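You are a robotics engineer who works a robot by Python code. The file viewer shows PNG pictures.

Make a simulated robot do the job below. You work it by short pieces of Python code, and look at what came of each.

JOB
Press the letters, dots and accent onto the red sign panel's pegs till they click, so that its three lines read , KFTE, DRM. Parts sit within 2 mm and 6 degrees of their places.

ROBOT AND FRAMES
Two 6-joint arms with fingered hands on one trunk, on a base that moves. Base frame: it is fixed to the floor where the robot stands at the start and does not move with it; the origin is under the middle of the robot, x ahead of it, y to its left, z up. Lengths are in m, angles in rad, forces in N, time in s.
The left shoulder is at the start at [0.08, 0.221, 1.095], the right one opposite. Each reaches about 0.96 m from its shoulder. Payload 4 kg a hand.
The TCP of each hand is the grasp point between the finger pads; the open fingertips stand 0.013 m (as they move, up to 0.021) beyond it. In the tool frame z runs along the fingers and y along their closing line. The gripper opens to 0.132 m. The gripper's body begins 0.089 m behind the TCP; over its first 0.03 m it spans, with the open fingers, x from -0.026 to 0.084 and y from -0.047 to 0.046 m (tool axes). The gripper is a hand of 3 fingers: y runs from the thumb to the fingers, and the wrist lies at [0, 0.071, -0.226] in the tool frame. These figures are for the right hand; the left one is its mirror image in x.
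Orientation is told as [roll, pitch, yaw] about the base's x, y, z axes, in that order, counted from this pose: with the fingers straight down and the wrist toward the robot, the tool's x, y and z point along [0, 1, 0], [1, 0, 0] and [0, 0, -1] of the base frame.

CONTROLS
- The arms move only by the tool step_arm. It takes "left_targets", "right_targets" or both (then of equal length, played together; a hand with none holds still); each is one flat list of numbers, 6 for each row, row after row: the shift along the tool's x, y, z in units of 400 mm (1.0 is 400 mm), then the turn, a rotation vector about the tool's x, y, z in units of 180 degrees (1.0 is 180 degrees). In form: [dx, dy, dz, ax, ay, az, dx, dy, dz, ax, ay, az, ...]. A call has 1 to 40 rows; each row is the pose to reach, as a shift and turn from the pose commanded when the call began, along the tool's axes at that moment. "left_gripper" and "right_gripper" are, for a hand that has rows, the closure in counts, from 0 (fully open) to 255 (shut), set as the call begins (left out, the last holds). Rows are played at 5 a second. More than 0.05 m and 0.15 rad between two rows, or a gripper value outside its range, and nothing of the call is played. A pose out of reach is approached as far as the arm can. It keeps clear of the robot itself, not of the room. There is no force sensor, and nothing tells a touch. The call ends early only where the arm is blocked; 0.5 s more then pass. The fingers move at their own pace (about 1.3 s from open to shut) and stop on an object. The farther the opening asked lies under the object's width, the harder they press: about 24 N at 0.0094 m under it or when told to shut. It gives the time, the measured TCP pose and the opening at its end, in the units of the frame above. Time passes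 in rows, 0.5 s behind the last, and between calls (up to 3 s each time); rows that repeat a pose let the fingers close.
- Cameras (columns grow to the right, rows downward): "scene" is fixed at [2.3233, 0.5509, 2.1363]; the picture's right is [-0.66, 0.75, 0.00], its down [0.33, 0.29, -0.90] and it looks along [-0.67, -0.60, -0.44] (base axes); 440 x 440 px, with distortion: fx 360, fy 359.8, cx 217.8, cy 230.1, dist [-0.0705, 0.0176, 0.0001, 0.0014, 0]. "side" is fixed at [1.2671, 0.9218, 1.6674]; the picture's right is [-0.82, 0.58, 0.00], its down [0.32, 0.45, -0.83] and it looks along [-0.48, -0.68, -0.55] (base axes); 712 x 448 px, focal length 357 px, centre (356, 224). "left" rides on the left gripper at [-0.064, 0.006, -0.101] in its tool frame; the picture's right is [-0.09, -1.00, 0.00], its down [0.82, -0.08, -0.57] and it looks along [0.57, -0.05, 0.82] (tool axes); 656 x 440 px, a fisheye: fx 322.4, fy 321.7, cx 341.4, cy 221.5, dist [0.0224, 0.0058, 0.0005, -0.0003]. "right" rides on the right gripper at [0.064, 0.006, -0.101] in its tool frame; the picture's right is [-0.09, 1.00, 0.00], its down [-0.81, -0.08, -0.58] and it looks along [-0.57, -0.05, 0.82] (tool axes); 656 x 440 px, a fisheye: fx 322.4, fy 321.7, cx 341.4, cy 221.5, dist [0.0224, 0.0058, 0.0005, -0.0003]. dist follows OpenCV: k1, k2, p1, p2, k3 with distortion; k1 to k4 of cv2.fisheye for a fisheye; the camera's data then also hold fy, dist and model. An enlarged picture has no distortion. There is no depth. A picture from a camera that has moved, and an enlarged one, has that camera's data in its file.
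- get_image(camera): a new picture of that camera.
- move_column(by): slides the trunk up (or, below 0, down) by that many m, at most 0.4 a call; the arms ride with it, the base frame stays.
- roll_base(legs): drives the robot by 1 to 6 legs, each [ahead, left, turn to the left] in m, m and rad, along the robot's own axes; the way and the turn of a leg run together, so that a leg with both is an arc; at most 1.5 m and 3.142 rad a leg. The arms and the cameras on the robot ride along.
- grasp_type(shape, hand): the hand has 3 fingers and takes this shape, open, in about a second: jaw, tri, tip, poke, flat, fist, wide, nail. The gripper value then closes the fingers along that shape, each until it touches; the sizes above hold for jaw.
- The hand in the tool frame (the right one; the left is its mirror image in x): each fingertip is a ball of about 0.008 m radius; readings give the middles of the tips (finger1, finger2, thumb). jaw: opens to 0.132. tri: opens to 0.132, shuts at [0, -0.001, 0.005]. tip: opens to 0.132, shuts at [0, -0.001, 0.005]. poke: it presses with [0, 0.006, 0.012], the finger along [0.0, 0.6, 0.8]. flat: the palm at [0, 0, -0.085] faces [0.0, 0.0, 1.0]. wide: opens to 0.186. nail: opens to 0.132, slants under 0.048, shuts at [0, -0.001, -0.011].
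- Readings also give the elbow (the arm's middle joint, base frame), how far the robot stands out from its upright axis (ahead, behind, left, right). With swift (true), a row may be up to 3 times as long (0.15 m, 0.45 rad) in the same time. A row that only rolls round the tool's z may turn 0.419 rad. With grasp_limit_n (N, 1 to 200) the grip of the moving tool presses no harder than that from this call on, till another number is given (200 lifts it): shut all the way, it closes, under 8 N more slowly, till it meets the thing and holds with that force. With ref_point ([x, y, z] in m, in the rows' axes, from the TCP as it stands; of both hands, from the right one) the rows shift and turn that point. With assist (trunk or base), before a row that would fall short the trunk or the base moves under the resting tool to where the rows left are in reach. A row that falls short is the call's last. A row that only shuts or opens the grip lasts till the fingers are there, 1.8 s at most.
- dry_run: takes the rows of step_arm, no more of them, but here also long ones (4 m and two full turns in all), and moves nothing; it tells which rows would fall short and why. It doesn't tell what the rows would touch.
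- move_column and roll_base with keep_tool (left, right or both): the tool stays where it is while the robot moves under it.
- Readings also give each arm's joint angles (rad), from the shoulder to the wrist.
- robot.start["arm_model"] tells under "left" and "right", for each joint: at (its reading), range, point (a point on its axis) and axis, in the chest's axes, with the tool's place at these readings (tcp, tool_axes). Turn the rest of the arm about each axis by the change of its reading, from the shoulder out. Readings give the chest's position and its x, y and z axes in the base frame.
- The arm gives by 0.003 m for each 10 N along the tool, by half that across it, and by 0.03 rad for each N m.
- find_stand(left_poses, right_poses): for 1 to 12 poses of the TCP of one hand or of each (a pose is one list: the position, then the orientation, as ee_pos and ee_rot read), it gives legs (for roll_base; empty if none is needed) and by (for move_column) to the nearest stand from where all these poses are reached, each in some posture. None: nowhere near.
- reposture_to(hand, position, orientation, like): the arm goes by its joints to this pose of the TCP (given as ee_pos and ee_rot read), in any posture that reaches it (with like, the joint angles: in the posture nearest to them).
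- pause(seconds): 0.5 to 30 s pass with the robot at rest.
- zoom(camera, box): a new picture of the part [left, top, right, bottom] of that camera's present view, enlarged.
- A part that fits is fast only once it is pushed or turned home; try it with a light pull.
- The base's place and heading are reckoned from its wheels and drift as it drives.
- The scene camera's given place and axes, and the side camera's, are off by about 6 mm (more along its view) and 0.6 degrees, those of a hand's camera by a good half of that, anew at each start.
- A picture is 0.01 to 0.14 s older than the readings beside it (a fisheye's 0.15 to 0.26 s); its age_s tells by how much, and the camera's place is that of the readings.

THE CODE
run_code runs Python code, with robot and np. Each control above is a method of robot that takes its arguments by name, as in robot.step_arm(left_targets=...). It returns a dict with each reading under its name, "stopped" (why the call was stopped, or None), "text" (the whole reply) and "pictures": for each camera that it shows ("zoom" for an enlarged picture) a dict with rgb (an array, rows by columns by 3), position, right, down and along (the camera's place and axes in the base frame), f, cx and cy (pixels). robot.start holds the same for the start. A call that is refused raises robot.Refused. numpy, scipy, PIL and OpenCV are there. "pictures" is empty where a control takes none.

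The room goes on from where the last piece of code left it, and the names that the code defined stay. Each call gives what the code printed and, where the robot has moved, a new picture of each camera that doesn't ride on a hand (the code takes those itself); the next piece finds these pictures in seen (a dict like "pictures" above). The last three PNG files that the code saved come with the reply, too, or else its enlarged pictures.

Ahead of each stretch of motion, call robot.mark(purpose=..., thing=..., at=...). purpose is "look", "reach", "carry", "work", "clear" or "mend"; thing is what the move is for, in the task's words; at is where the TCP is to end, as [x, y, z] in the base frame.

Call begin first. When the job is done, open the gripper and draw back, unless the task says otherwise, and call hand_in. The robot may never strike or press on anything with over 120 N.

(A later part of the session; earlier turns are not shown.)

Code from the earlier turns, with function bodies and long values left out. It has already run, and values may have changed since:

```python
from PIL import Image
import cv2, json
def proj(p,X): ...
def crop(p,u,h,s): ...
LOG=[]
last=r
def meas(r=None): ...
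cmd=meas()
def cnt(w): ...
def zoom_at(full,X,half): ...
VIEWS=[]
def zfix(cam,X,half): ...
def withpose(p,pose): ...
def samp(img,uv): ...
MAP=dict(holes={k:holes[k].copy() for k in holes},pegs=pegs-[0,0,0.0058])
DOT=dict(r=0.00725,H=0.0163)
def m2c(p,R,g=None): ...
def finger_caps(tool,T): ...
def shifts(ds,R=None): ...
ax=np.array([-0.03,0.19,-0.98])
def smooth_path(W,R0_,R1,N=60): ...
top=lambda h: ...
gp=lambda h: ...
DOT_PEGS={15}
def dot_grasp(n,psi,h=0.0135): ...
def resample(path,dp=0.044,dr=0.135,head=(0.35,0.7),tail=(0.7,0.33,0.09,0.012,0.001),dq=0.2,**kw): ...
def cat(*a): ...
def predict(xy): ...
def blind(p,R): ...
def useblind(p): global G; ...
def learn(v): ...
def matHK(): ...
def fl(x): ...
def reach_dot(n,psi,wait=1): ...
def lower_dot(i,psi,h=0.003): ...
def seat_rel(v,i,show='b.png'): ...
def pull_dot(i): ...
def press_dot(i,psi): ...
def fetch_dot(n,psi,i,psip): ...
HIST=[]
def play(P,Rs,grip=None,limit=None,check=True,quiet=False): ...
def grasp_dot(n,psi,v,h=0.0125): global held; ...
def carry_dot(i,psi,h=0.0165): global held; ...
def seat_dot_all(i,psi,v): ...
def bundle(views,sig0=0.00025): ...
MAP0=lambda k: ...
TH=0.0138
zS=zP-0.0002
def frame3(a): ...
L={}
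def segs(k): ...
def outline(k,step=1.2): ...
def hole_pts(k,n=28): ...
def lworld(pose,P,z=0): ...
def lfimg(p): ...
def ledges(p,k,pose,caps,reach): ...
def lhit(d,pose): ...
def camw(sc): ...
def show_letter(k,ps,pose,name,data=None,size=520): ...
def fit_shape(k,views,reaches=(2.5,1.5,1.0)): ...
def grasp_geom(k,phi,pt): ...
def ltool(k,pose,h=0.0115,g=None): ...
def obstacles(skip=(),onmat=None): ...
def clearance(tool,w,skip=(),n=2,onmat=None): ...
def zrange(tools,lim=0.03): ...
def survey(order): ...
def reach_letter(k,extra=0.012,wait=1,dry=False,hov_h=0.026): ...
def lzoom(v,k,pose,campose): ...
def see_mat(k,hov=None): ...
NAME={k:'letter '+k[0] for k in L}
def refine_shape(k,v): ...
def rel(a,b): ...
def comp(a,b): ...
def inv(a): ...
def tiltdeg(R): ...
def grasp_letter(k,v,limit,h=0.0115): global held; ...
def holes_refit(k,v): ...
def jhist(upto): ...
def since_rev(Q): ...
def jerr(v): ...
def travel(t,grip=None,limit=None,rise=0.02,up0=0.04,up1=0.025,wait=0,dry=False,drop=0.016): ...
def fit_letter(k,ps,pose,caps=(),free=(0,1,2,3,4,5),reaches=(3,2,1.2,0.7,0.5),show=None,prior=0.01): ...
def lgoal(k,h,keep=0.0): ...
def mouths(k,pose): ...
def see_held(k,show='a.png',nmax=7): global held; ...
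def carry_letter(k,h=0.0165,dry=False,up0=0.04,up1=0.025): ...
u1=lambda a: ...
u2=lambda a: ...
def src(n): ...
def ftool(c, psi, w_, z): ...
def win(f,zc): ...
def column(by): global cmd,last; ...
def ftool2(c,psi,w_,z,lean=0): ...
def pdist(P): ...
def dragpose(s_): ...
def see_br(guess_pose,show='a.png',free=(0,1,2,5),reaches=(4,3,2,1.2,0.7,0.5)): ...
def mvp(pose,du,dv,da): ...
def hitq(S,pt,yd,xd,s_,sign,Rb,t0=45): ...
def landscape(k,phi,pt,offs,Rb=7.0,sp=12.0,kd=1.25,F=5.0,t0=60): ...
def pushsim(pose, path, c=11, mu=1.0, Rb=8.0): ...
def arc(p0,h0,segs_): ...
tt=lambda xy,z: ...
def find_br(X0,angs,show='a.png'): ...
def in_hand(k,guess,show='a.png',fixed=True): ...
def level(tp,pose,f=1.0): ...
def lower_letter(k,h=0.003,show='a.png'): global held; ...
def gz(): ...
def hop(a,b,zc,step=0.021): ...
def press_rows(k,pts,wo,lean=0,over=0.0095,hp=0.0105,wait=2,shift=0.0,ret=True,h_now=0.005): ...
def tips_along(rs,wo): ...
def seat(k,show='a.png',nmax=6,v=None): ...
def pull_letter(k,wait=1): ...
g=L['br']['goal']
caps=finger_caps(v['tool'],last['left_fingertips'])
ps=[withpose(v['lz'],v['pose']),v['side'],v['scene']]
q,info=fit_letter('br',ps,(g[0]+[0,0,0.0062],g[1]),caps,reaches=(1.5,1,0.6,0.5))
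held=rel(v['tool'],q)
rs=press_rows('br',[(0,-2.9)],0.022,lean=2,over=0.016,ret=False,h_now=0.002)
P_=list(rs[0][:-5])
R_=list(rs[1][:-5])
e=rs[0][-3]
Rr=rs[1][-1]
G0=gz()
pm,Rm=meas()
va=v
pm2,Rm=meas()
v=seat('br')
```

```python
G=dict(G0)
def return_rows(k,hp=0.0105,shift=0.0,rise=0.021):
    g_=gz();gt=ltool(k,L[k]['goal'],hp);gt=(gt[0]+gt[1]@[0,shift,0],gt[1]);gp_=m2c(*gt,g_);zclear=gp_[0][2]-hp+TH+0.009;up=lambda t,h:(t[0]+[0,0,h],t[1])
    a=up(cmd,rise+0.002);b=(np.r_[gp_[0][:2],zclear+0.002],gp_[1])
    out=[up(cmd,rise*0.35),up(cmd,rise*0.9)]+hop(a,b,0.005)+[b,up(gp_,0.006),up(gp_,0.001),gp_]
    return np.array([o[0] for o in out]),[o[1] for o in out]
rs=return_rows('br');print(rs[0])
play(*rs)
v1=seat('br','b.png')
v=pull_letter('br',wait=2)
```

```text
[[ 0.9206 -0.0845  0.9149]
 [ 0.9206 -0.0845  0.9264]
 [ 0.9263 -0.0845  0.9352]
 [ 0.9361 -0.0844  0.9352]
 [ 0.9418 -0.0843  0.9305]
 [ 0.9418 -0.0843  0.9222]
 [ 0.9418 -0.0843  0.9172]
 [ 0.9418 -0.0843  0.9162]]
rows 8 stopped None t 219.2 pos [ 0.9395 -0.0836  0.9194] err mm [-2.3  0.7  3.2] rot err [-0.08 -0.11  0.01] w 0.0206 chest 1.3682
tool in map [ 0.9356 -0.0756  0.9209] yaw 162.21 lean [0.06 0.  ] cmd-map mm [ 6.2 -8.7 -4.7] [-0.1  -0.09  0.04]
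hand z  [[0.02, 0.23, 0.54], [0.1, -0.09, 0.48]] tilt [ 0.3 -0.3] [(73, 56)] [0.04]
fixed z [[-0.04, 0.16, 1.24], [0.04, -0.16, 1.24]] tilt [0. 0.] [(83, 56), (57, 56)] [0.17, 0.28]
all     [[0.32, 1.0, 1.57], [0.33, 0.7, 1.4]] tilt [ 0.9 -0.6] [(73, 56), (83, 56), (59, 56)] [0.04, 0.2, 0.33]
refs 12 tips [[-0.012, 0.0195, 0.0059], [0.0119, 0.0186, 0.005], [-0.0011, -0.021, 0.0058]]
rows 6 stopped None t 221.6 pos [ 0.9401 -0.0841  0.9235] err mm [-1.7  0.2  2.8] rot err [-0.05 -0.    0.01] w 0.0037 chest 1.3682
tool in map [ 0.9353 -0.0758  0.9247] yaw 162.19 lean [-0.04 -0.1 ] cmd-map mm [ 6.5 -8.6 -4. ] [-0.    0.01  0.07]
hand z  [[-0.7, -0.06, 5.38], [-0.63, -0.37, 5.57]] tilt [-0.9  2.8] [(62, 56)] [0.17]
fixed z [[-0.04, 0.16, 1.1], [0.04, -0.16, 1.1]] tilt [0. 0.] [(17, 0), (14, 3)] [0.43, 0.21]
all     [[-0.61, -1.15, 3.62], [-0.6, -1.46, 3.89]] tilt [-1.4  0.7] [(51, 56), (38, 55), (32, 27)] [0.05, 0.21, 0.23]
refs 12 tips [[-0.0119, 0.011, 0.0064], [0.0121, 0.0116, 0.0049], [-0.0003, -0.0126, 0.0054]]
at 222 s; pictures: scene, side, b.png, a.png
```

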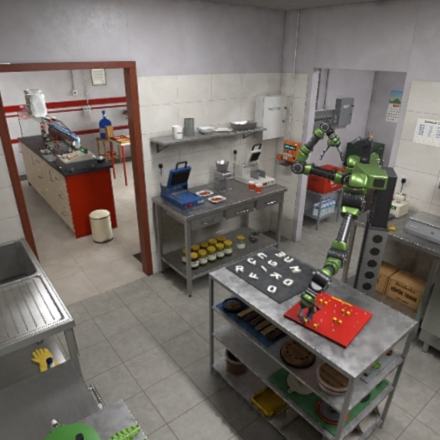

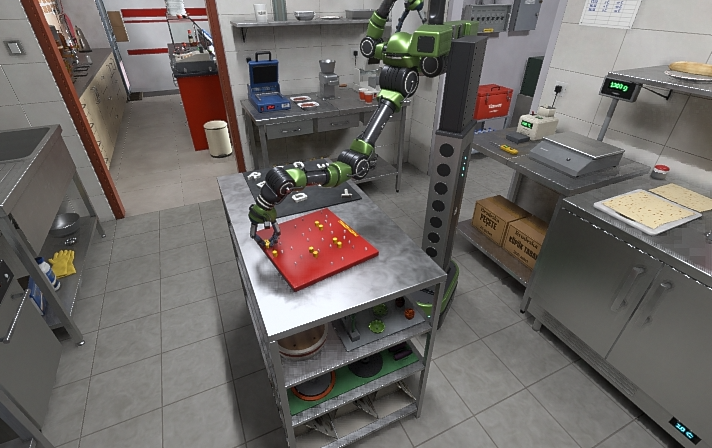

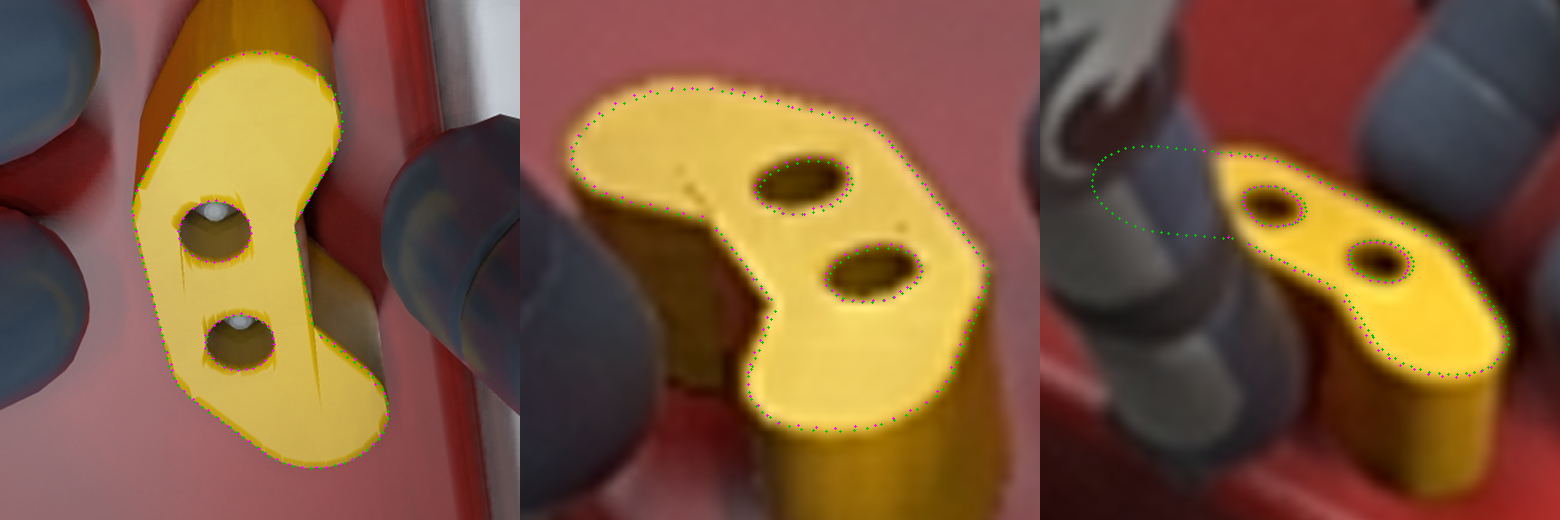

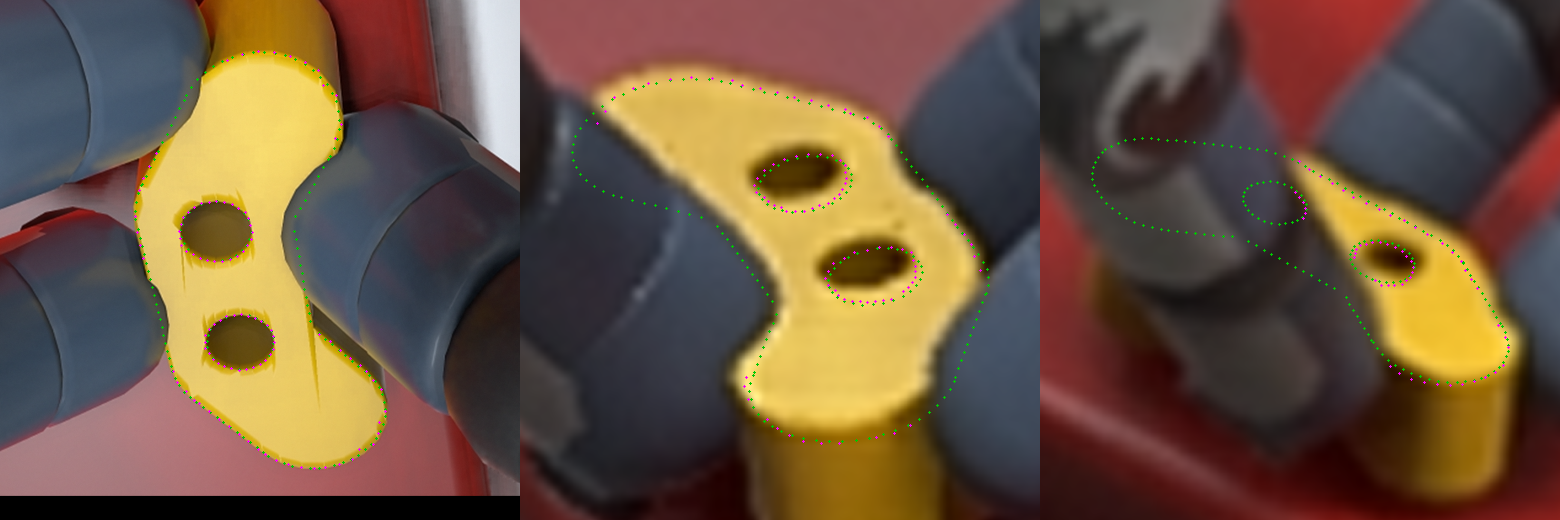

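```python
vpull=v
def wall_profile(p,pose,k,zs=np.arange(-0.017,0.0021,0.0001),sel=None):
    Po,No=outline(k,0.6);X=lworld(pose,Po);vd=p['position']-X;vd/=np.linalg.norm(vd,axis=1)[:,None];n3=np.c_[No,0*No[:,0]]@pose[1].T;vh=vd.copy();vh[:,2]=0;vh/=np.linalg.norm(vh,axis=1)[:,None]
    m=(n3*vh).sum(1)>0.85
    if sel is not None: m&=sel(Po)
    I=np.array([[samp(p['rgb'][...,c].astype(float),proj(p,X[m]+z*pose[1][:,2])).mean() for c in range(3)] for z in zs]);return zs*1000,I,m.sum()
import matplotlib;matplotlib.use('Agg');import matplotlib.pyplot as plt
fig,ax=plt.subplots(2,3,figsize=(16,9));ax=ax.ravel()
cands=[(i,x) for i,x in enumerate(VIEWS) if 'lz' in x and 'letter' in x and 'pose' in x];print([(i,x['r']['clock']) for i,x in cands])
for a_,(nm,x,sel) in zip(ax,[('mat hover',VIEWS[56],lambda P:P[:,0]<-10),('table',[x for i,x in cands if abs(x['r']['clock']-193.4)<0.05][0],lambda P:P[:,0]<-10),('panel',v1,lambda P:P[:,0]<-10)]):
    p=withpose(x['lz'],x['pose']);q,info=fit_letter('br',[p],x['letter'],finger_caps(x['tool'],x['r']['left_fingertips']),free=(0,1,2,5),reaches=(1,0.6,0.5))
    zs,I,n=wall_profile(p,q,'br',sel=sel);a_.plot(zs,I);a_.set_title(nm+' n%d z%.4f'%(n,q[0][2]));a_.grid()
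for a_,cam in zip(ax[3:],('side','scene')):
    zs,I,n=wall_profile(v1[cam],L['br']['goal'],'br',zs=np.arange(-0.018,0.004,0.0001),sel=lambda P:P[:,0]<-10);a_.plot(zs+13.8,I);a_.set_title(cam+' height over panel');a_.grid()
    th_=np.radians(np.arange(0,360,5));nn=np.c_[np.cos(th_),np.sin(th_),0*th_];c_=MAP['pegs'][30];vh=v1[cam]['position']-c_;vh[2]=0;vh/=np.linalg.norm(vh);m=nn@vh>0.85
    zz=np.arange(-0.004,0.022,0.0001);I=np.array([[samp(v1[cam]['rgb'][...,c].astype(float),proj(v1[cam],np.r_[c_[:2],zS+z]+0.0074*nn[m])).mean() for c in range(3)] for z in zz]);a_.plot(zz*1000,I,'--')
plt.tight_layout();plt.savefig('a.png',dpi=90)
```

```text
Traceback (most recent call last):
  File "code123", line 7, in <module>
    import matplotlib;matplotlib.use('Agg');import matplotlib.pyplot as plt
    ^^^^^^^^^^^^^^^^^
ModuleNotFoundError: No module named 'matplotlib'
at 222 s; pictures: none, as the robot has not moved
```

```python
def plot(curves,title,size=(520,380)):
    im=np.full((size[1],size[0],3),255,np.uint8);x0=min(c[0].min() for c in curves);x1=max(c[0].max() for c in curves)
    X=lambda x:(x-x0)/(x1-x0)*(size[0]-1);Y=lambda y:size[1]-1-y/260*(size[1]-1)
    for x in range(int(np.ceil(x0)),int(x1)+1):
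        cv2.line(im,(int(X(x)),0),(int(X(x)),size[1]),(220,220,220),1)
        if x%2==0:cv2.putText(im,str(x),(int(X(x))-8,size[1]-4),0,0.38,(0,0,0),1)
    for x,I,th_ in curves:
        for c,col in enumerate(((220,0,0),(0,160,0),(0,0,220))): cv2.polylines(im,[np.c_[X(x),Y(I[:,c])].astype(np.int32)],False,col,th_,cv2.LINE_AA)
    cv2.putText(im,title,(5,14),0,0.5,(0,0,0),1);return im
cands=[(i,x) for i,x in enumerate(VIEWS) if 'lz' in x and 'letter' in x and 'pose' in x];ims=[]
for nm,x,sel in [('mat hover',VIEWS[56],lambda P:P[:,0]<-10),('table',[x for i,x in cands if abs(x['r']['clock']-193.4)<0.05][0],lambda P:P[:,0]<-10),('panel',v1,lambda P:P[:,0]<-10)]:
    p=withpose(x['lz'],x['pose']);q,info=fit_letter('br',[p],x['letter'],finger_caps(x['tool'],x['r']['left_fingertips']),free=(0,1,2,5),reaches=(1,0.6,0.5))
    zs,I,n=wall_profile(p,q,'br',sel=sel);ims.append(plot([(zs,I,2)],nm+' n%d z%.4f'%(n,q[0][2])))
for cam in ('side','scene'):
    zs,I,n=wall_profile(v1[cam],L['br']['goal'],'br',zs=np.arange(-0.018,0.004,0.0001),sel=lambda P:P[:,0]<-10)
    th_=np.radians(np.arange(0,360,5));nn=np.c_[np.cos(th_),np.sin(th_),0*th_];c_=MAP['pegs'][30];vh=v1[cam]['position']-c_;vh[2]=0;vh/=np.linalg.norm(vh);m=nn@vh>0.85
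    zz=np.arange(-0.004,0.022,0.0001);I2=np.array([[samp(v1[cam]['rgb'][...,c].astype(float),proj(v1[cam],np.r_[c_[:2],zS+z]+0.0074*nn[m])).mean() for c in range(3)] for z in zz])
    ims.append(plot([(zs+13.8,I,2),(zz*1000,I2,1)],cam+': breve thick, dot thin'))
ims.append(cv2.resize(v1['lz']['rgb'],(380,380)));ims[-1]=cv2.copyMakeBorder(ims[-1],0,0,0,140,0)
Image.fromarray(np.vstack([np.hstack(ims[:3]),np.hstack(ims[3:])])).save('a.png')
```

```text
at 222 s; pictures: a.png
```

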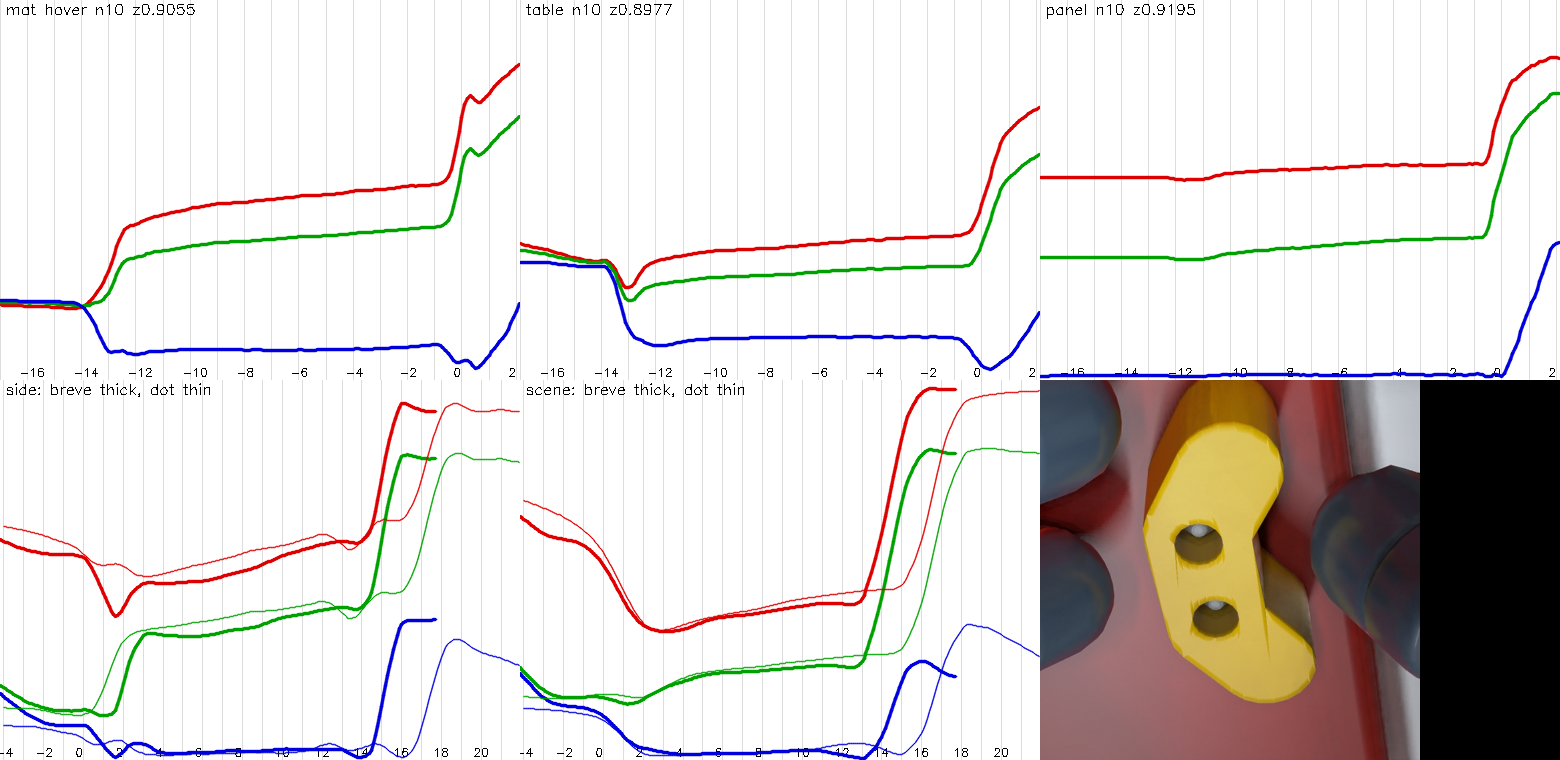

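```python
caps=finger_caps(v['tool'],last['left_fingertips']);ps=[withpose(v['lz'],v['pose']),v['side'],v['scene']]
q,info=fit_letter('br',ps,(g[0]+[0,0,0.005],g[1]),caps,reaches=(1.5,1,0.6,0.5));print(mouths('br',q).round(2),tiltdeg(q[1]),info);held=rel(v['tool'],q)
print(((np.array(last['left_fingertips'])-held[0])@held[1]*1000).round(1).tolist())
robot.mark(purpose='mend',thing=NAME['br'],at=fl(cmd[0]-[0,0,0.003]))
play(*shifts([(0,0,4),(0,0,11),(0,0,16),(0,0,18),(0,0,18.2),(0,0,18.2)]))
v=see_held('br',nmax=5)
```

```text
[[-0.19 -0.01  5.04]
 [-0.24 -0.32  5.1 ]] [-0.4 -0.2] {'n': [(58, 56), (55, 56), (37, 40)], 'res': [0.04, 0.32, 0.24], 'grow': [-0.01, -0.03, -0.23, -0.02, -0.16, 0.04]}
[[-20.6, -9.0, -4.9], [2.3, -16.3, -3.5], [-2.8, 10.4, -4.0]]
rows 6 stopped None t 222.9 pos [ 0.9402 -0.084   0.94  ] err mm [-1.6  0.3  1.1] rot err [-0.05 -0.    0.01] w 0.0037 chest 1.3682
tool in map [ 0.9358 -0.076   0.9414] yaw 162.17 lean [-0.08 -0.02] cmd-map mm [ 6.  -8.3 -2.5] [ 0.03 -0.07  0.09]
hand: mouths-pegs [[0.37, 0.23, 22.35], [0.3, -0.08, 22.35]] tilt [-0.  -0.2] {'n': [(58, 56)], 'res': [0.03], 'grow': [-0.02, -0.02]}
all:  mouths-pegs [[0.44, 0.64, 22.96], [0.35, 0.34, 22.94]] tilt [ 0.1 -0.1] {'n': [(59, 56), (63, 56), (44, 42)], 'res': [0.05, 0.21, 0.33], 'grow': [-0.09, -0.01, -0.19, -0.03, -0.24, 0.09]}
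refs 10 slid in hand [-0.75  0.15 -1.14] static offset [ 6.1 -8.8 -3.2] tips [[-0.0119, 0.011, 0.0064], [0.0121, 0.0116, 0.0049], [-0.0003, -0.0126, 0.0054]]
at 223 s; pictures: scene, side, a.png
```

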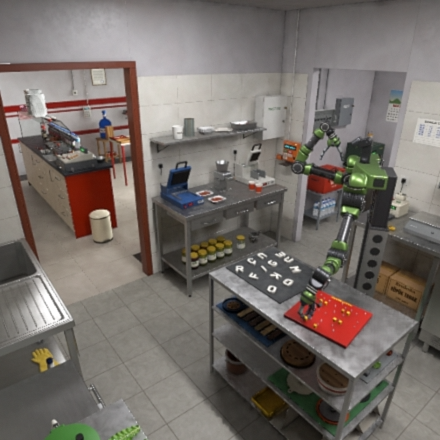

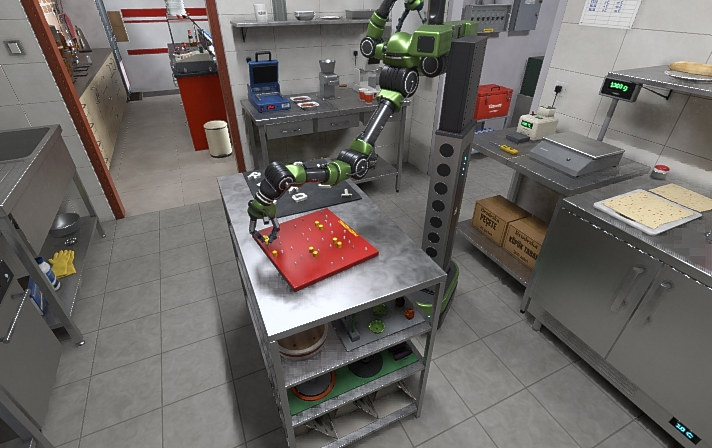

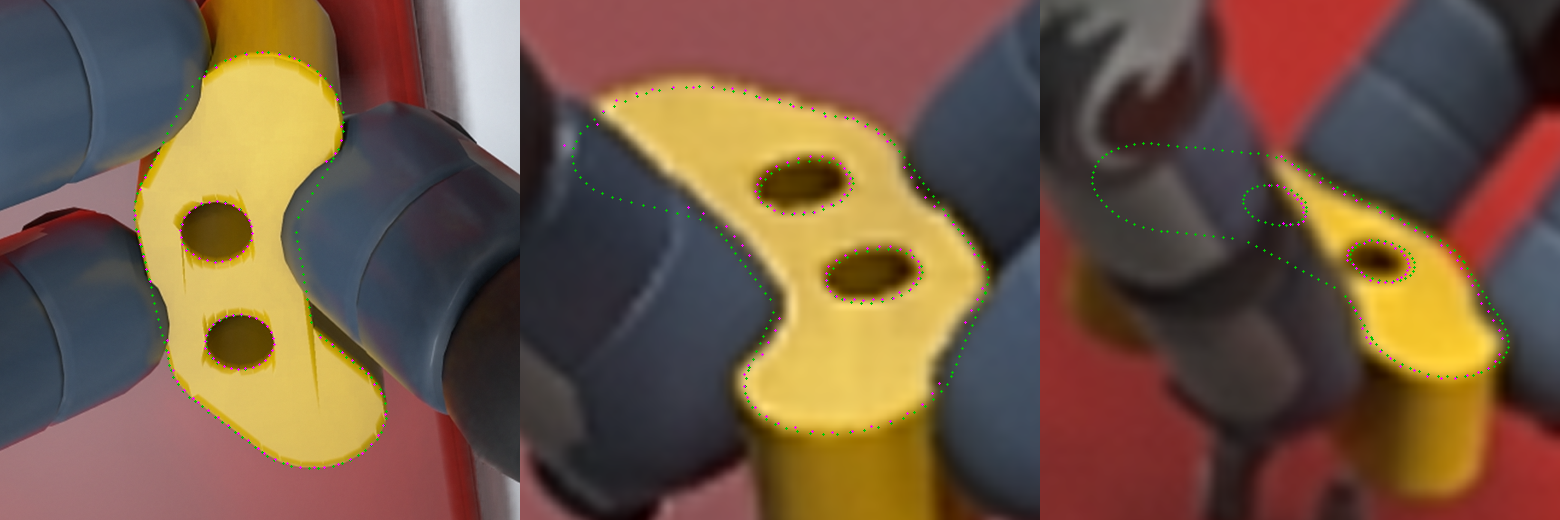

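```python
X=(MAP['pegs'][33]+MAP['pegs'][34])/2+[0,0,0.012]
a=crop(v['side'],proj(v['side'],X)[0],75,4.5);b=crop(v['scene'],proj(v['scene'],X)[0],75,4.5)
Image.fromarray(np.hstack([cv2.resize(a,(700,700)),cv2.resize(b,(700,700))])).save('a.png')
x=[x for x in VIEWS if abs(x['r']['clock']-176.0)<0.05][0]
ims=[]
for i in (33,31,32):
    for z in x['z']:
        p=withpose(z,x['pose']);u=proj(p,MAP['pegs'][i]+[0,0,0.005])[0]
        if 30<u[0]<p['rgb'].shape[1]-30 and 30<u[1]<p['rgb'].shape[0]-30: ims.append(cv2.resize(crop(p,u,110,2),(460,460)));break
Image.fromarray(np.hstack(ims)).save('b.png')
print(robot.start['text'][:3000] if 'text' in robot.start else robot.start.keys())
```

```text
clock: 0.0
left_ee_pos: [0.5316, 0.686, 0.7045]
left_ee_rot: [0.375, -0.341, -0.066]
left_gripper_width: 0.1322
left_shape: jaw
left_fingertips: [[-0.0122, 0.0741, 0.0047], [0.0127, 0.0735, 0.0044], [0.0001, -0.0751, 0.0043]]
left_joint angles: [0.716, 0.649, 0.0, 1.354, -0.531, -2.012, -0.82]
left_elbow: [0.2726, 0.3879, 0.8226]
right_ee_pos: [0.23, -0.2482, 1.2202]
right_ee_rot: [0.001, 0.002, 0.0]
right_gripper_width: 0.1321
right_shape: jaw
right_fingertips: [[0.0119, 0.0744, 0.0051], [-0.0122, 0.074, 0.0046], [-0.0001, -0.0752, 0.004]]
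right_joint angles: [0.134, 1.585, 0.0, 2.136, 0.089, 1.871, -0.077]
right_elbow: [0.4539, -0.276, 1.1387]
trunk travel left (down, up): [-0.348, 0.492]
robot x, y, heading: [-0.0019, 0.0005, 0.001]
stands out: [0.616, 0.29, 0.705, 0.326]
chest position: [0.0032, 0.0008, 1.095]
chest axes: [[1.0, 0.0, -0.0029], [0.0, 1.0, -0.0009], [0.0029, 0.0009, 1.0]]
at 223 s; pictures: a.png, b.png
```

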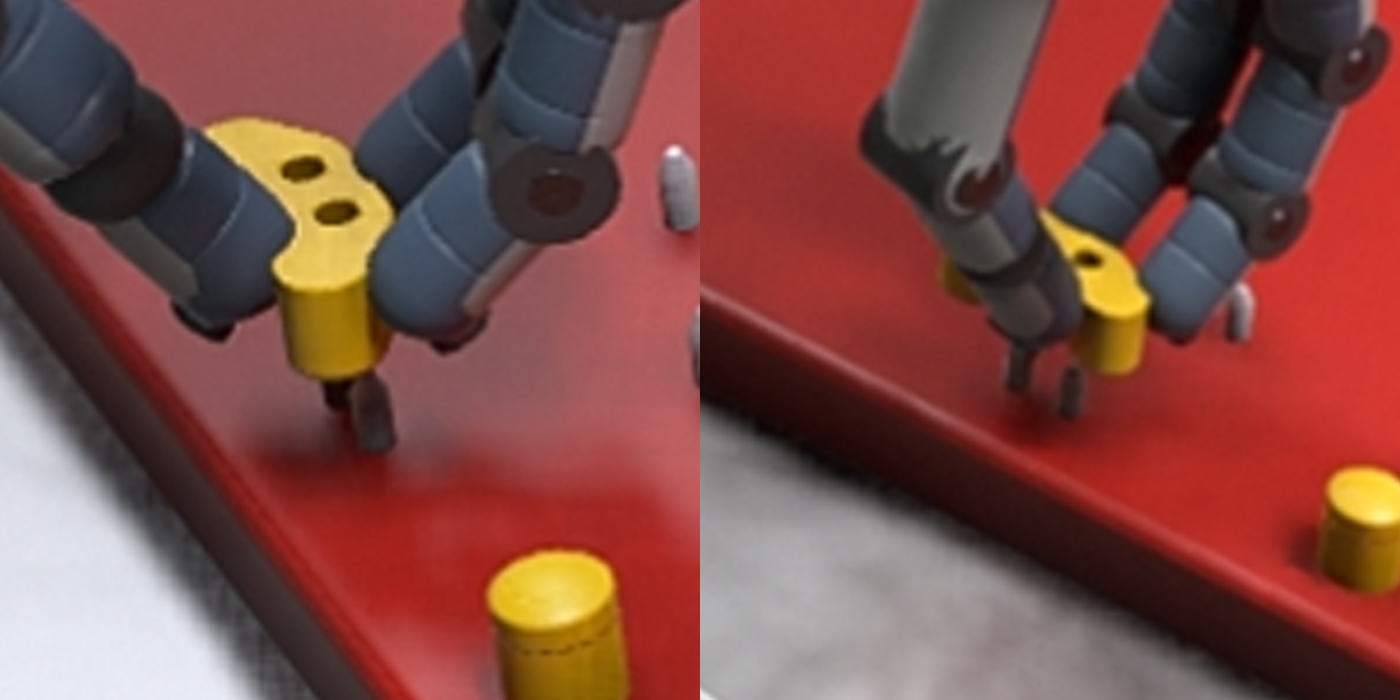

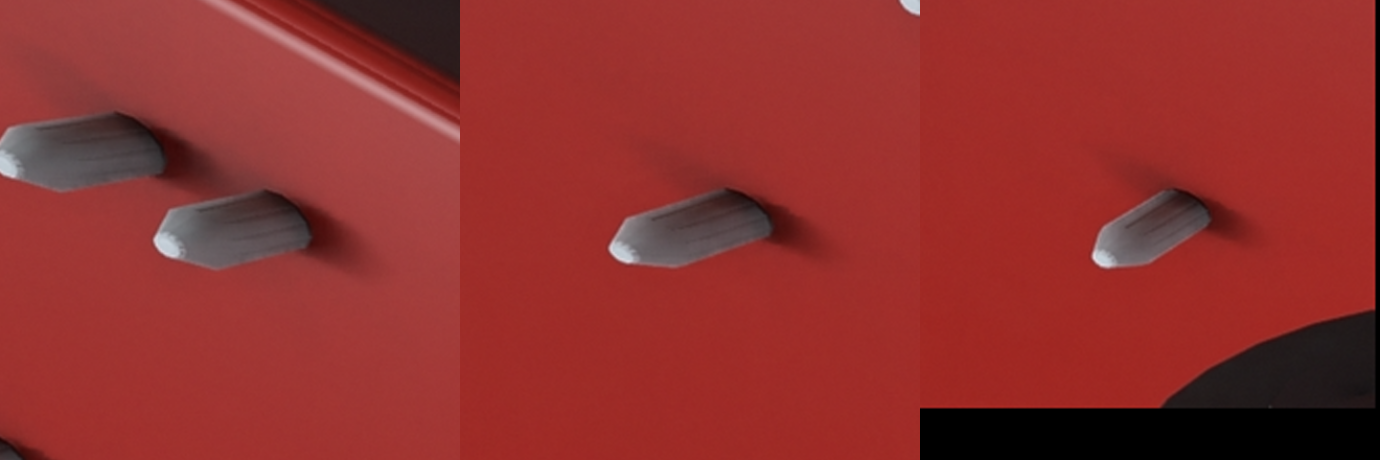

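```python
robot.mark(purpose='carry',thing=NAME['br'],at=fl(m2c(*lgoal('br',0.002))[0]))
v=lower_letter('br',0.0015,'b.png')
assert abs(v['m'][:,2]).max()<6.5
G0=gz()
rs=press_rows('br',[(0,-2.9)],0.022,lean=3,over=0.016,ret=False,h_now=0.002)
e=rs[0][-3]+[0,0,0.016];Rr=rs[1][-1]
P_=list(rs[0][:-6])+[e+[0,0,0.0055],e+[0,0,0.0045]];R_=list(rs[1][:-6])+[Rr]*2
robot.mark(purpose='work',thing=NAME['br'],at=fl(e))
play(np.array(P_),R_,grip=cnt(0.022))
vu=seat('br')
```

```text
tool in map [ 0.9346 -0.076   0.9209] yaw 163.13 lean [-0.11 -0.01] cmd-map mm [ 6.7 -8.8 -3.5] [-0.03  0.04  0.03]
hand: mouths-pegs [[-0.32, 0.32, 2.25], [-0.21, 0.01, 2.21]] tilt [ 0.2 -0.9] {'n': [(63, 56)], 'res': [0.04], 'grow': [-0.03, -0.03]}
all:  mouths-pegs [[-0.3, 0.56, 2.61], [-0.21, 0.25, 2.57]] tilt [ 0.2 -0.7] {'n': [(64, 56), (68, 56), (43, 41)], 'res': [0.05, 0.26, 0.31], 'grow': [-0.08, -0.02, -0.2, -0.05, -0.24, 0.07]}
refs 9 slid in hand [-0.02 -0.35 -0.21] static offset [ 6.1 -8.8 -3.2] tips [[-0.0119, 0.011, 0.0064], [0.0121, 0.0116, 0.0049], [-0.0003, -0.0126, 0.0054]]
rows 7 stopped None t 227.1 pos [ 0.9176 -0.0827  0.9351] err mm [-3.6  1.4  1.7] rot err [-0.19 -0.17 -0.02] w 0.0222 chest 1.3682
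tool in map [ 0.9154 -0.0756  0.9384] yaw 162.24 lean [0.78 2.63] cmd-map mm [ 5.9 -8.5 -5. ] [ 0.11  0.27 -0.01]
hand z  [[0.16, 0.23, 0.44], [0.24, -0.08, 0.37]] tilt [ 0.3 -0.8] [(38, 28)] [0.06]
fixed z [[-0.04, 0.16, 1.08], [0.04, -0.16, 1.08]] tilt [0. 0.] [(64, 42), (71, 51)] [0.13, 0.19]
all     [[0.29, 0.38, 0.95], [0.33, 0.07, 0.95]] tilt [-0.  -1.4] [(38, 28), (64, 43), (72, 52)] [0.04, 0.24, 0.18]
refs 13 tips [[-0.0111, 0.0187, 0.005], [0.0129, 0.0194, 0.0053], [-0.0003, -0.0202, 0.0039]]
at 227 s; pictures: scene, side, b.png, a.png
```

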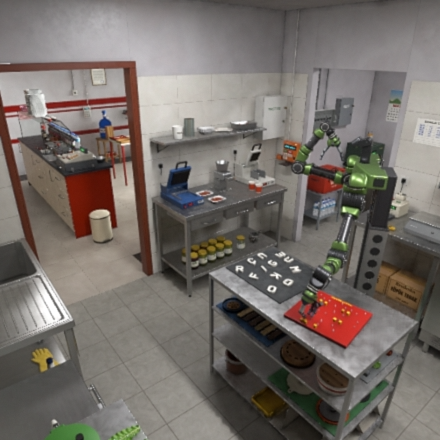

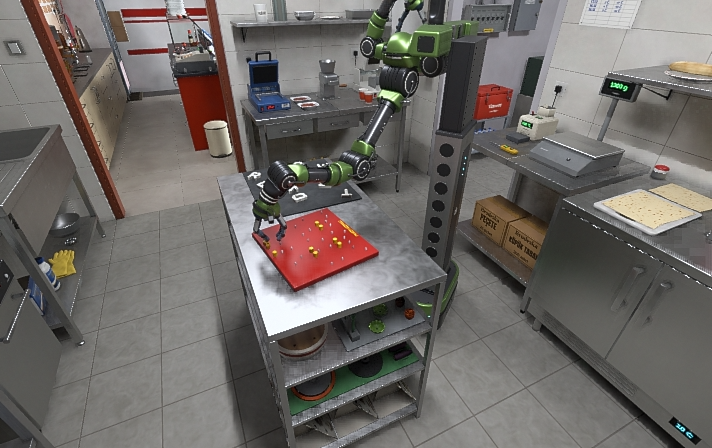

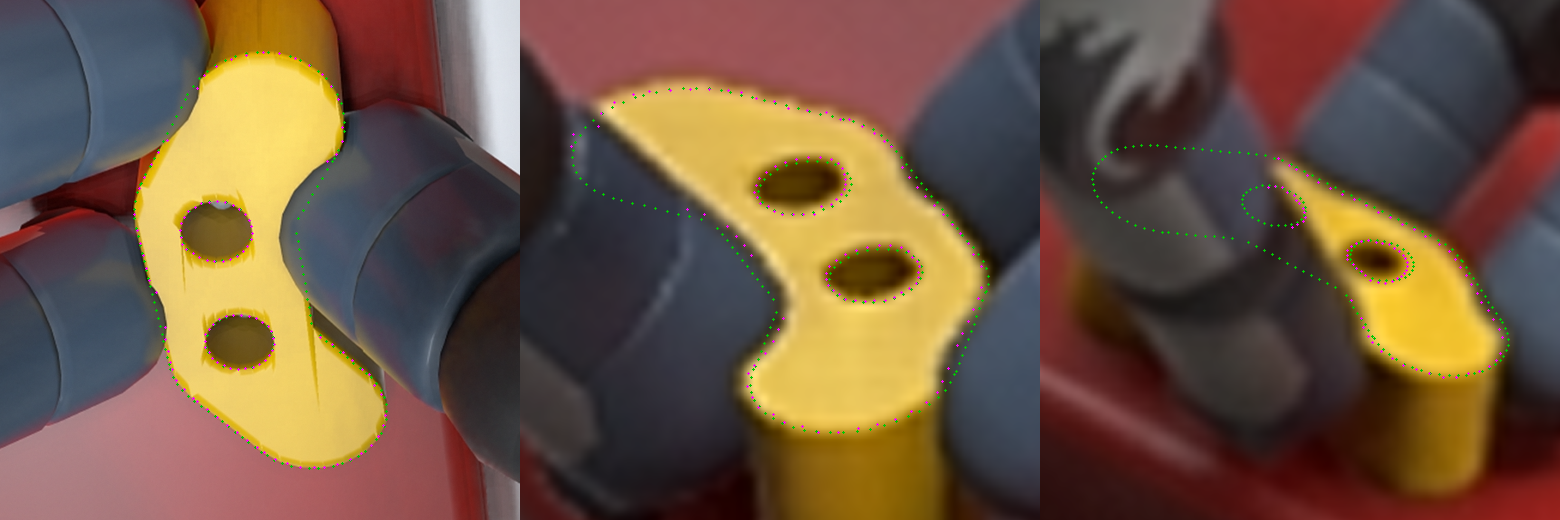

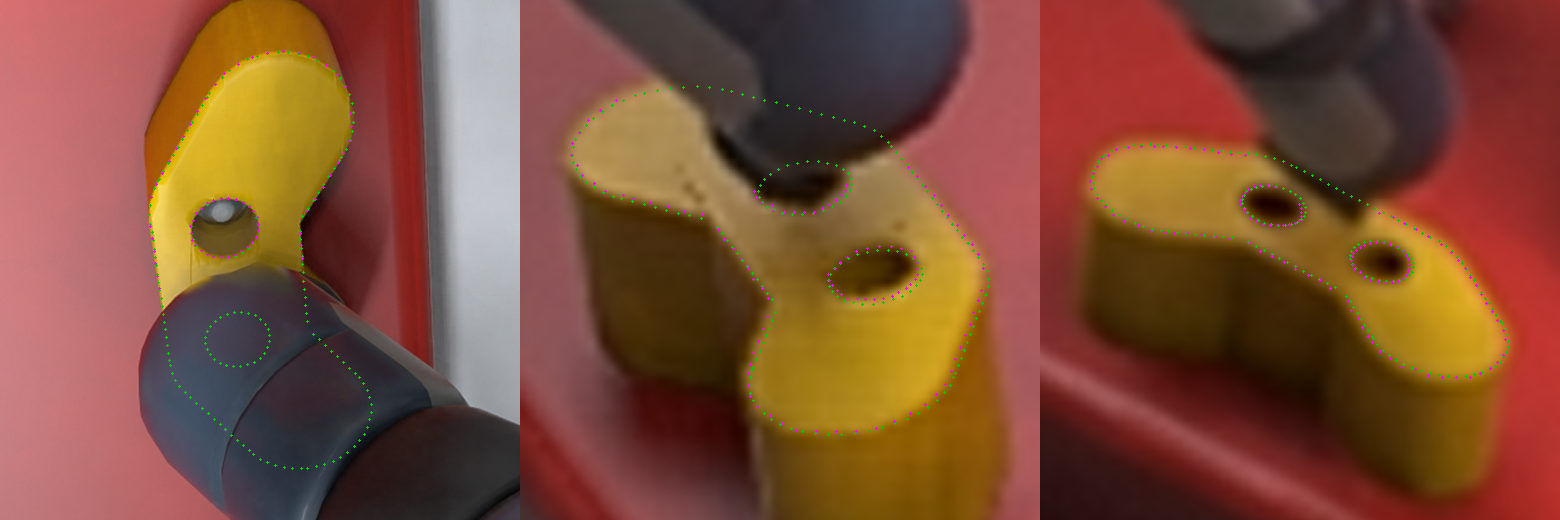

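```python
full=withpose(vu['full'],vu['pose'])
XB=lworld(g,np.array([[-17.0,2.0]]),-0.008)[0];XD=MAP['pegs'][30]+[0,0,0.008]
zb=withpose(zoom_at(full,XB,55),vu['pose']);zd=withpose(zoom_at(full,XD,55),vu['pose'])
sb=zfix('side',XB,37);
ims=[cv2.resize(np.clip((x/255.)**0.7*255,0,255).astype(np.uint8),(520,520)) for x in (zb['rgb'],zd['rgb'])]
ims.append(cv2.resize(crop(sb,proj(sb,(XB+XD)/2)[0],55,6),(520,520)))
pl=[]
zs,I,n=wall_profile(zb,g,'br',zs=np.arange(-0.018,0.004,0.0001),sel=lambda P:P[:,0]<-10);pl.append(plot([(zs+13.8,I,2)],'breve hand'))
dv=[x for x in VIEWS if 'dz' in x];print([(x['r']['clock'],x['r']['left_gripper_width'],round(x['r']['left_ee_pos'][1],2)) for x in dv])
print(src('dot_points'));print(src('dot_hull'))
Image.fromarray(np.vstack([np.hstack(ims),np.hstack(pl*3)])).save('a.png')
```

```text
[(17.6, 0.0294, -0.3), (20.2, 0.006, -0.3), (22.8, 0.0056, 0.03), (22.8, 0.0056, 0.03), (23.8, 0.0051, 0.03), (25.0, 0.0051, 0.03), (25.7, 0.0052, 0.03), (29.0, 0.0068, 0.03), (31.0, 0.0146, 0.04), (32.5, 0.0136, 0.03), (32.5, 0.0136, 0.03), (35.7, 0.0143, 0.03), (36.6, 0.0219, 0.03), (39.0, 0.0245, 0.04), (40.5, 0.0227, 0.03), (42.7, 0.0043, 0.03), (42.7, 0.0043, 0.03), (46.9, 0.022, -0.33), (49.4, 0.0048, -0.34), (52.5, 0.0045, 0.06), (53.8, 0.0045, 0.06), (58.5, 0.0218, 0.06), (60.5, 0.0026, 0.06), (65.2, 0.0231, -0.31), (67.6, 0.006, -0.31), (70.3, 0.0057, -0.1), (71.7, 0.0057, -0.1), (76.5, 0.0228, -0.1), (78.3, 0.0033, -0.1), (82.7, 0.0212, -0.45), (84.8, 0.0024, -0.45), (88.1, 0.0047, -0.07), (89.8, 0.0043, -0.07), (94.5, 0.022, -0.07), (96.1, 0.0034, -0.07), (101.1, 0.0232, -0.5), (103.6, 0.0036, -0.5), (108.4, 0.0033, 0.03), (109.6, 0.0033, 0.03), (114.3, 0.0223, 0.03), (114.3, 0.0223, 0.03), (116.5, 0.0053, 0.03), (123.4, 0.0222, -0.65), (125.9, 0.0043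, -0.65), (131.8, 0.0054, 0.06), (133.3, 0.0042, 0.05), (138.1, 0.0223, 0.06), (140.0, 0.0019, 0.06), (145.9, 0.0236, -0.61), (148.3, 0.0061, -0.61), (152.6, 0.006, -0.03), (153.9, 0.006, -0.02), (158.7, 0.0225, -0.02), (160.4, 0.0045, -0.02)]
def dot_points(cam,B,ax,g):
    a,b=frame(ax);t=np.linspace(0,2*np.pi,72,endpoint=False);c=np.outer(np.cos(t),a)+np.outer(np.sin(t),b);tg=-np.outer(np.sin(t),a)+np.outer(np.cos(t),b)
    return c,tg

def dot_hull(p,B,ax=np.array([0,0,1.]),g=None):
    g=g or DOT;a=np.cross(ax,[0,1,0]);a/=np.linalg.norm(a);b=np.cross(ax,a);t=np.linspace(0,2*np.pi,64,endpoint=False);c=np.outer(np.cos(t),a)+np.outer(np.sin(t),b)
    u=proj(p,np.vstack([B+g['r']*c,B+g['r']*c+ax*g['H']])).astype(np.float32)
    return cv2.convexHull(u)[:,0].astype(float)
at 227 s; pictures: a.png
```

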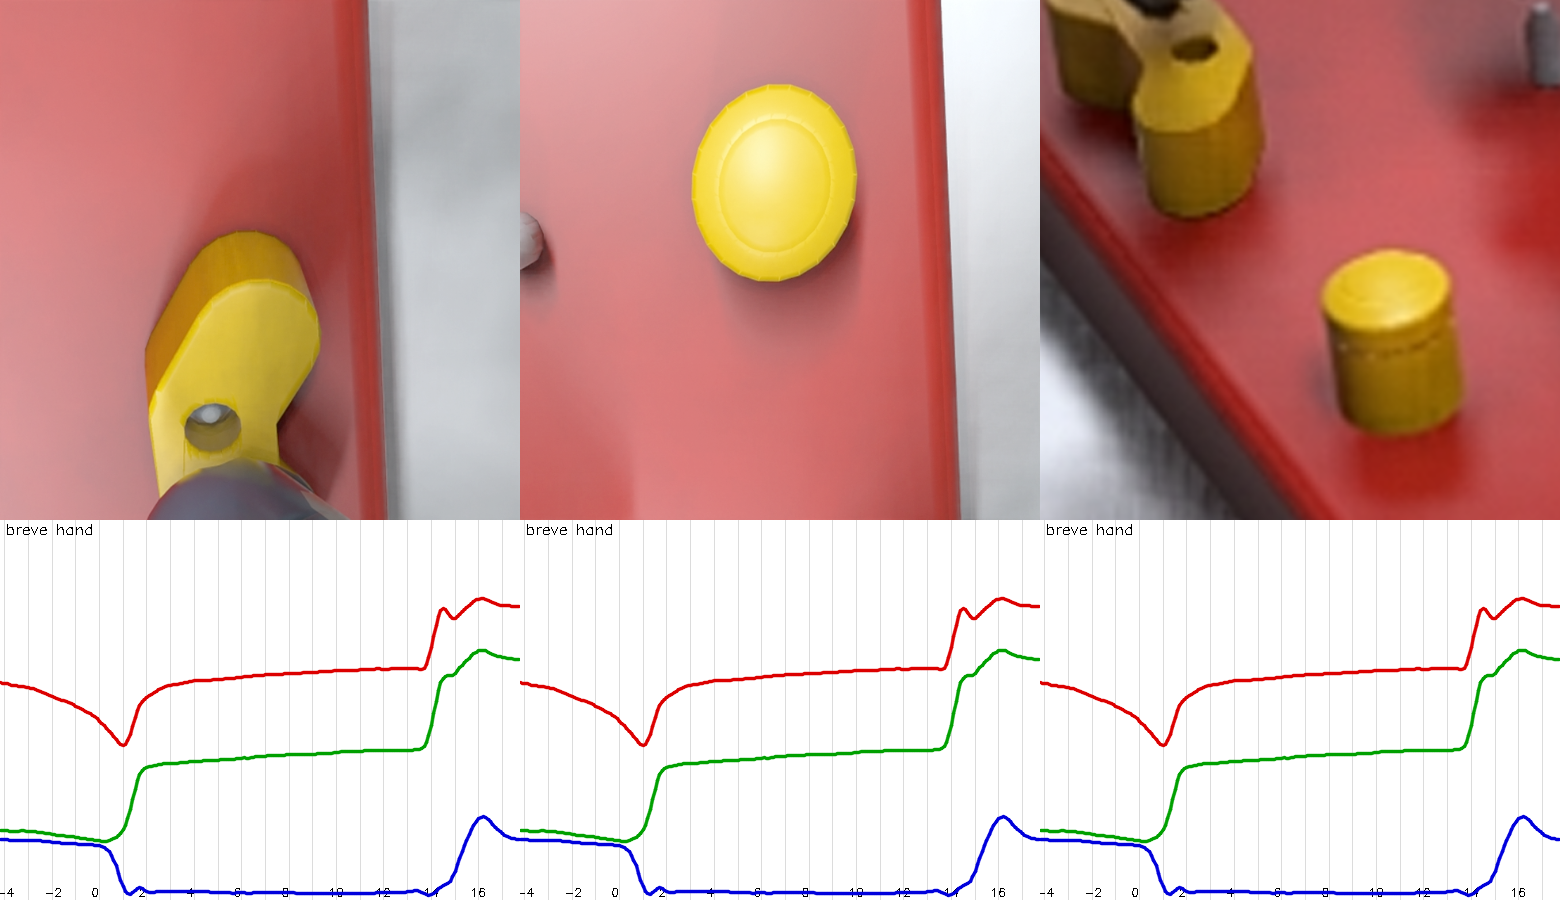

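```python
pl=[];ims=[]
for x in dv:
    t_=x['r']['clock']
    if 'pose' in x and x['r']['left_gripper_width']>0.013 and x['r']['left_ee_pos'][1]>-0.15 and 'tool' in x:
        i=min(DOT_PEGS,key=lambda i:np.linalg.norm(MAP['pegs'][i][:2]-x['tool'][0][:2]));p=withpose(x['dz'],x['pose']);c_=MAP['pegs'][i]
        th_=np.radians(np.arange(0,360,5));nn=np.c_[np.cos(th_),np.sin(th_),0*th_];vh=p['position']-c_;vh[2]=0;vh/=np.linalg.norm(vh);m=nn@vh>0.93
        zz=np.arange(-0.004,0.022,0.0001);I2=np.array([[samp(p['rgb'][...,c].astype(float),proj(p,np.r_[c_[:2],zS+z]+0.0074*nn[m])).mean() for c in range(3)] for z in zz])
        pl.append(plot([(zz*1000,I2,1)],'t %.1f peg %d'%(t_,i),(390,260)))
        if len(ims)<4 and t_>35: ims.append(cv2.resize(p['rgb'],(390,390)))
print(len(pl),DOT)
pl=pl[-12:]
while len(pl)%4:pl.append(pl[-1]*0)
Image.fromarray(np.vstack([np.hstack(pl[i:i+4]) for i in range(0,len(pl),4)]+[np.hstack(ims)])).save('a.png')
```

```text
8 {'r': 0.00736, 'H': np.float64(0.01645538068863249), 'seam': np.float64(0.01229751377300948)}
at 227 s; pictures: a.png
```

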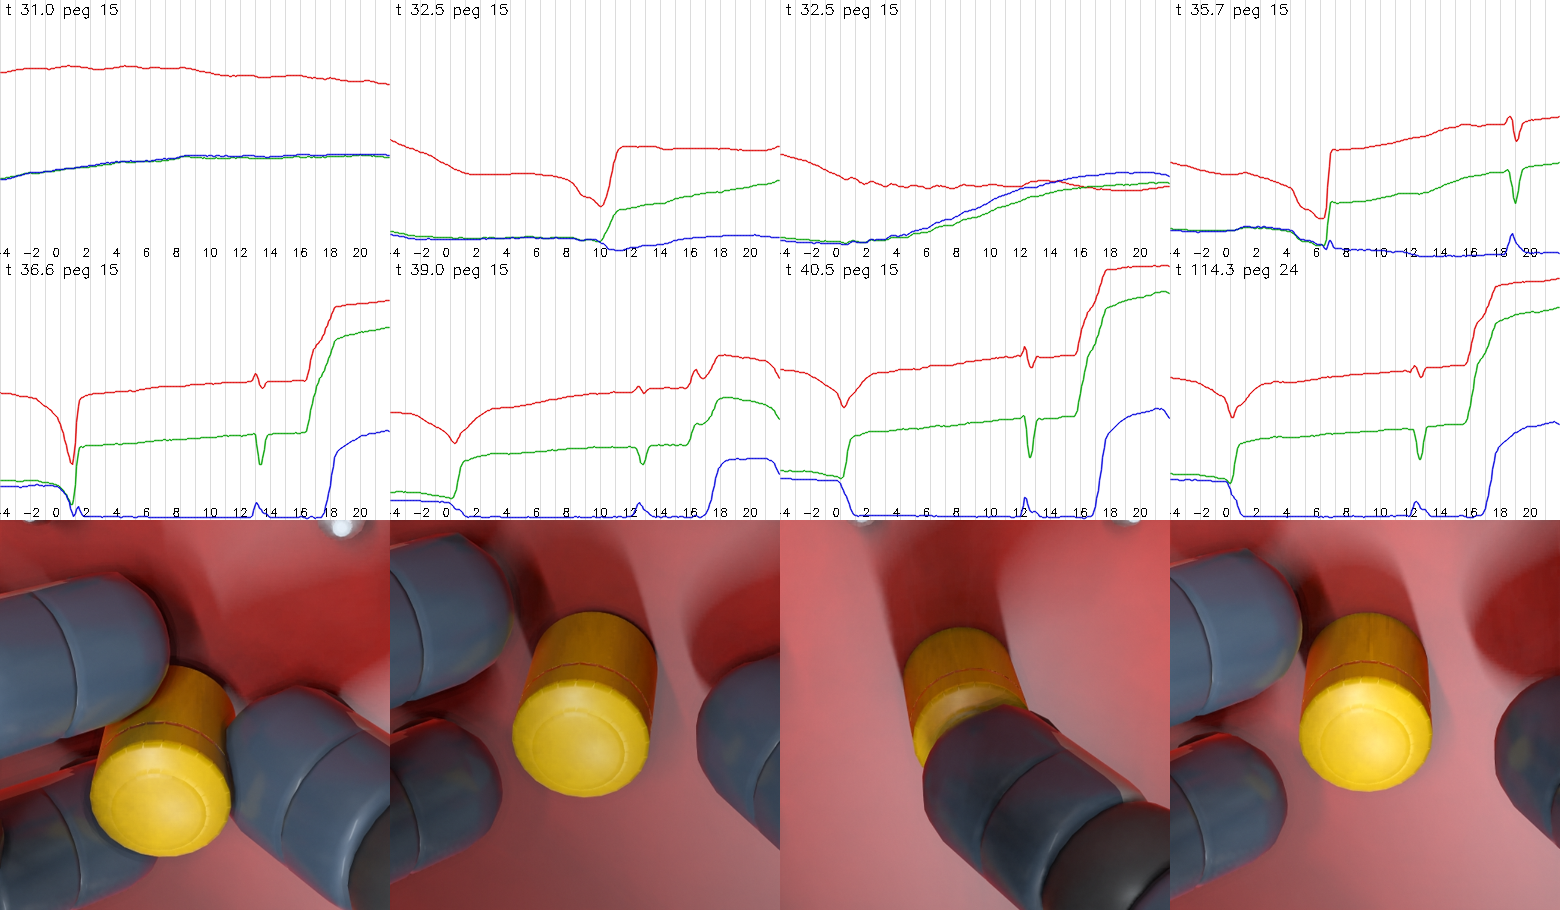

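```python
print(len(LOG),len(HIST))
for c_,p_,R_,j_,ch in LOG[:26]:
    print(c_[0],'err',((p_-c_[0])*1000).round(1))
print([(x['r']['clock'],x['r']['left_gripper_width'],x['r']['left_ee_pos'],x['cmd'][0].round(4).tolist()) for x in VIEWS[:20]])
pl=[];ims=[]
for x in dv:
    t_=x['r']['clock']
    if 22<t_<62 and x['r']['left_ee_pos'][1]>-0.15:
        im=cv2.resize(x['dz']['rgb'],(310,310));cv2.putText(im,'%.1f'%t_,(5,20),0,0.7,(255,255,255),2);ims.append(im)
while len(ims)%5:ims.append(ims[-1]*0)
Image.fromarray(np.vstack([np.hstack(ims[i:i+5]) for i in range(0,len(ims),5)])).save('a.png')
```

```text
86 40
[ 0.8458 -0.325   1.0171] err [-1.6  0.6  2.4]
[ 0.8223 -0.3006  0.9385] err [-3.6 -0.1  2.9]
[ 0.8268 -0.3048  0.9016] err [-1.9  0.7  2.5]
[ 0.8268 -0.3048  0.9016] err [-2.   0.7  2.4]
[0.7365 0.0255 0.9336] err [0.4 2.1 3. ]
[0.7364 0.0283 0.9246] err [-0.7  1.5  2.4]
[0.7372 0.028  0.9124] err [-1.7  1.5  3.2]
[0.7372 0.028  0.9084] err [-1.9  0.8  7.4]
[0.7372 0.028  0.917 ] err [-2.6  1.5  2.4]
[0.7372 0.028  0.917 ] err [-3.1  1.5  2.5]
[0.7372 0.028  0.909 ] err [-0.5  0.3  6.2]
[0.7212 0.0395 0.9378] err [-2.1  0.6  1.2]
[0.7413 0.0251 0.9244] err [-1.7  0.7  1.1]
[0.7386 0.0283 0.916 ] err [-2.3  0.9  1.7]
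[0.7374 0.0292 0.9165] err [-2.4  1.2  3.3]
[0.7199 0.0419 0.9235] err [-2.1  0.1 10.1]
[0.7371 0.0294 0.9186] err [-1.7  0.9  1.8]
[0.7371 0.0294 0.9186] err [-1.4  0.9  1.8]
[0.7371 0.0294 0.9231] err [-1.9 -0.5  1.1]
[ 0.7444 -0.3352  0.9314] err [-4.3  1.5 -0.4]
[ 0.7453 -0.3365  0.9069] err [-3.6 -0.7  1.2]
[ 0.7453 -0.3365  0.9069] err [-3.6 -0.7  1.3]
[0.7373 0.0575 0.9376] err [-2.2 -0.6 -0.4]
[0.7362 0.0577 0.9239] err [-2.2  0.3  1.1]
[0.7371 0.0597 0.9201] err [-2.1  2.   3.5]
[0.7371 0.0597 0.9246] err [-2.8 -0.3  2.4]
Traceback (most recent call last):
  File "code130", line 4, in <module>
    print([(x['r']['clock'],x['r']['left_gripper_width'],x['r']['left_ee_pos'],x['cmd'][0].round(4).tolist()) for x in VIEWS[:20]])
                                                                               ~^^^^^^^
KeyError: 'cmd'
at 227 s; pictures: none, as the robot has not moved
```

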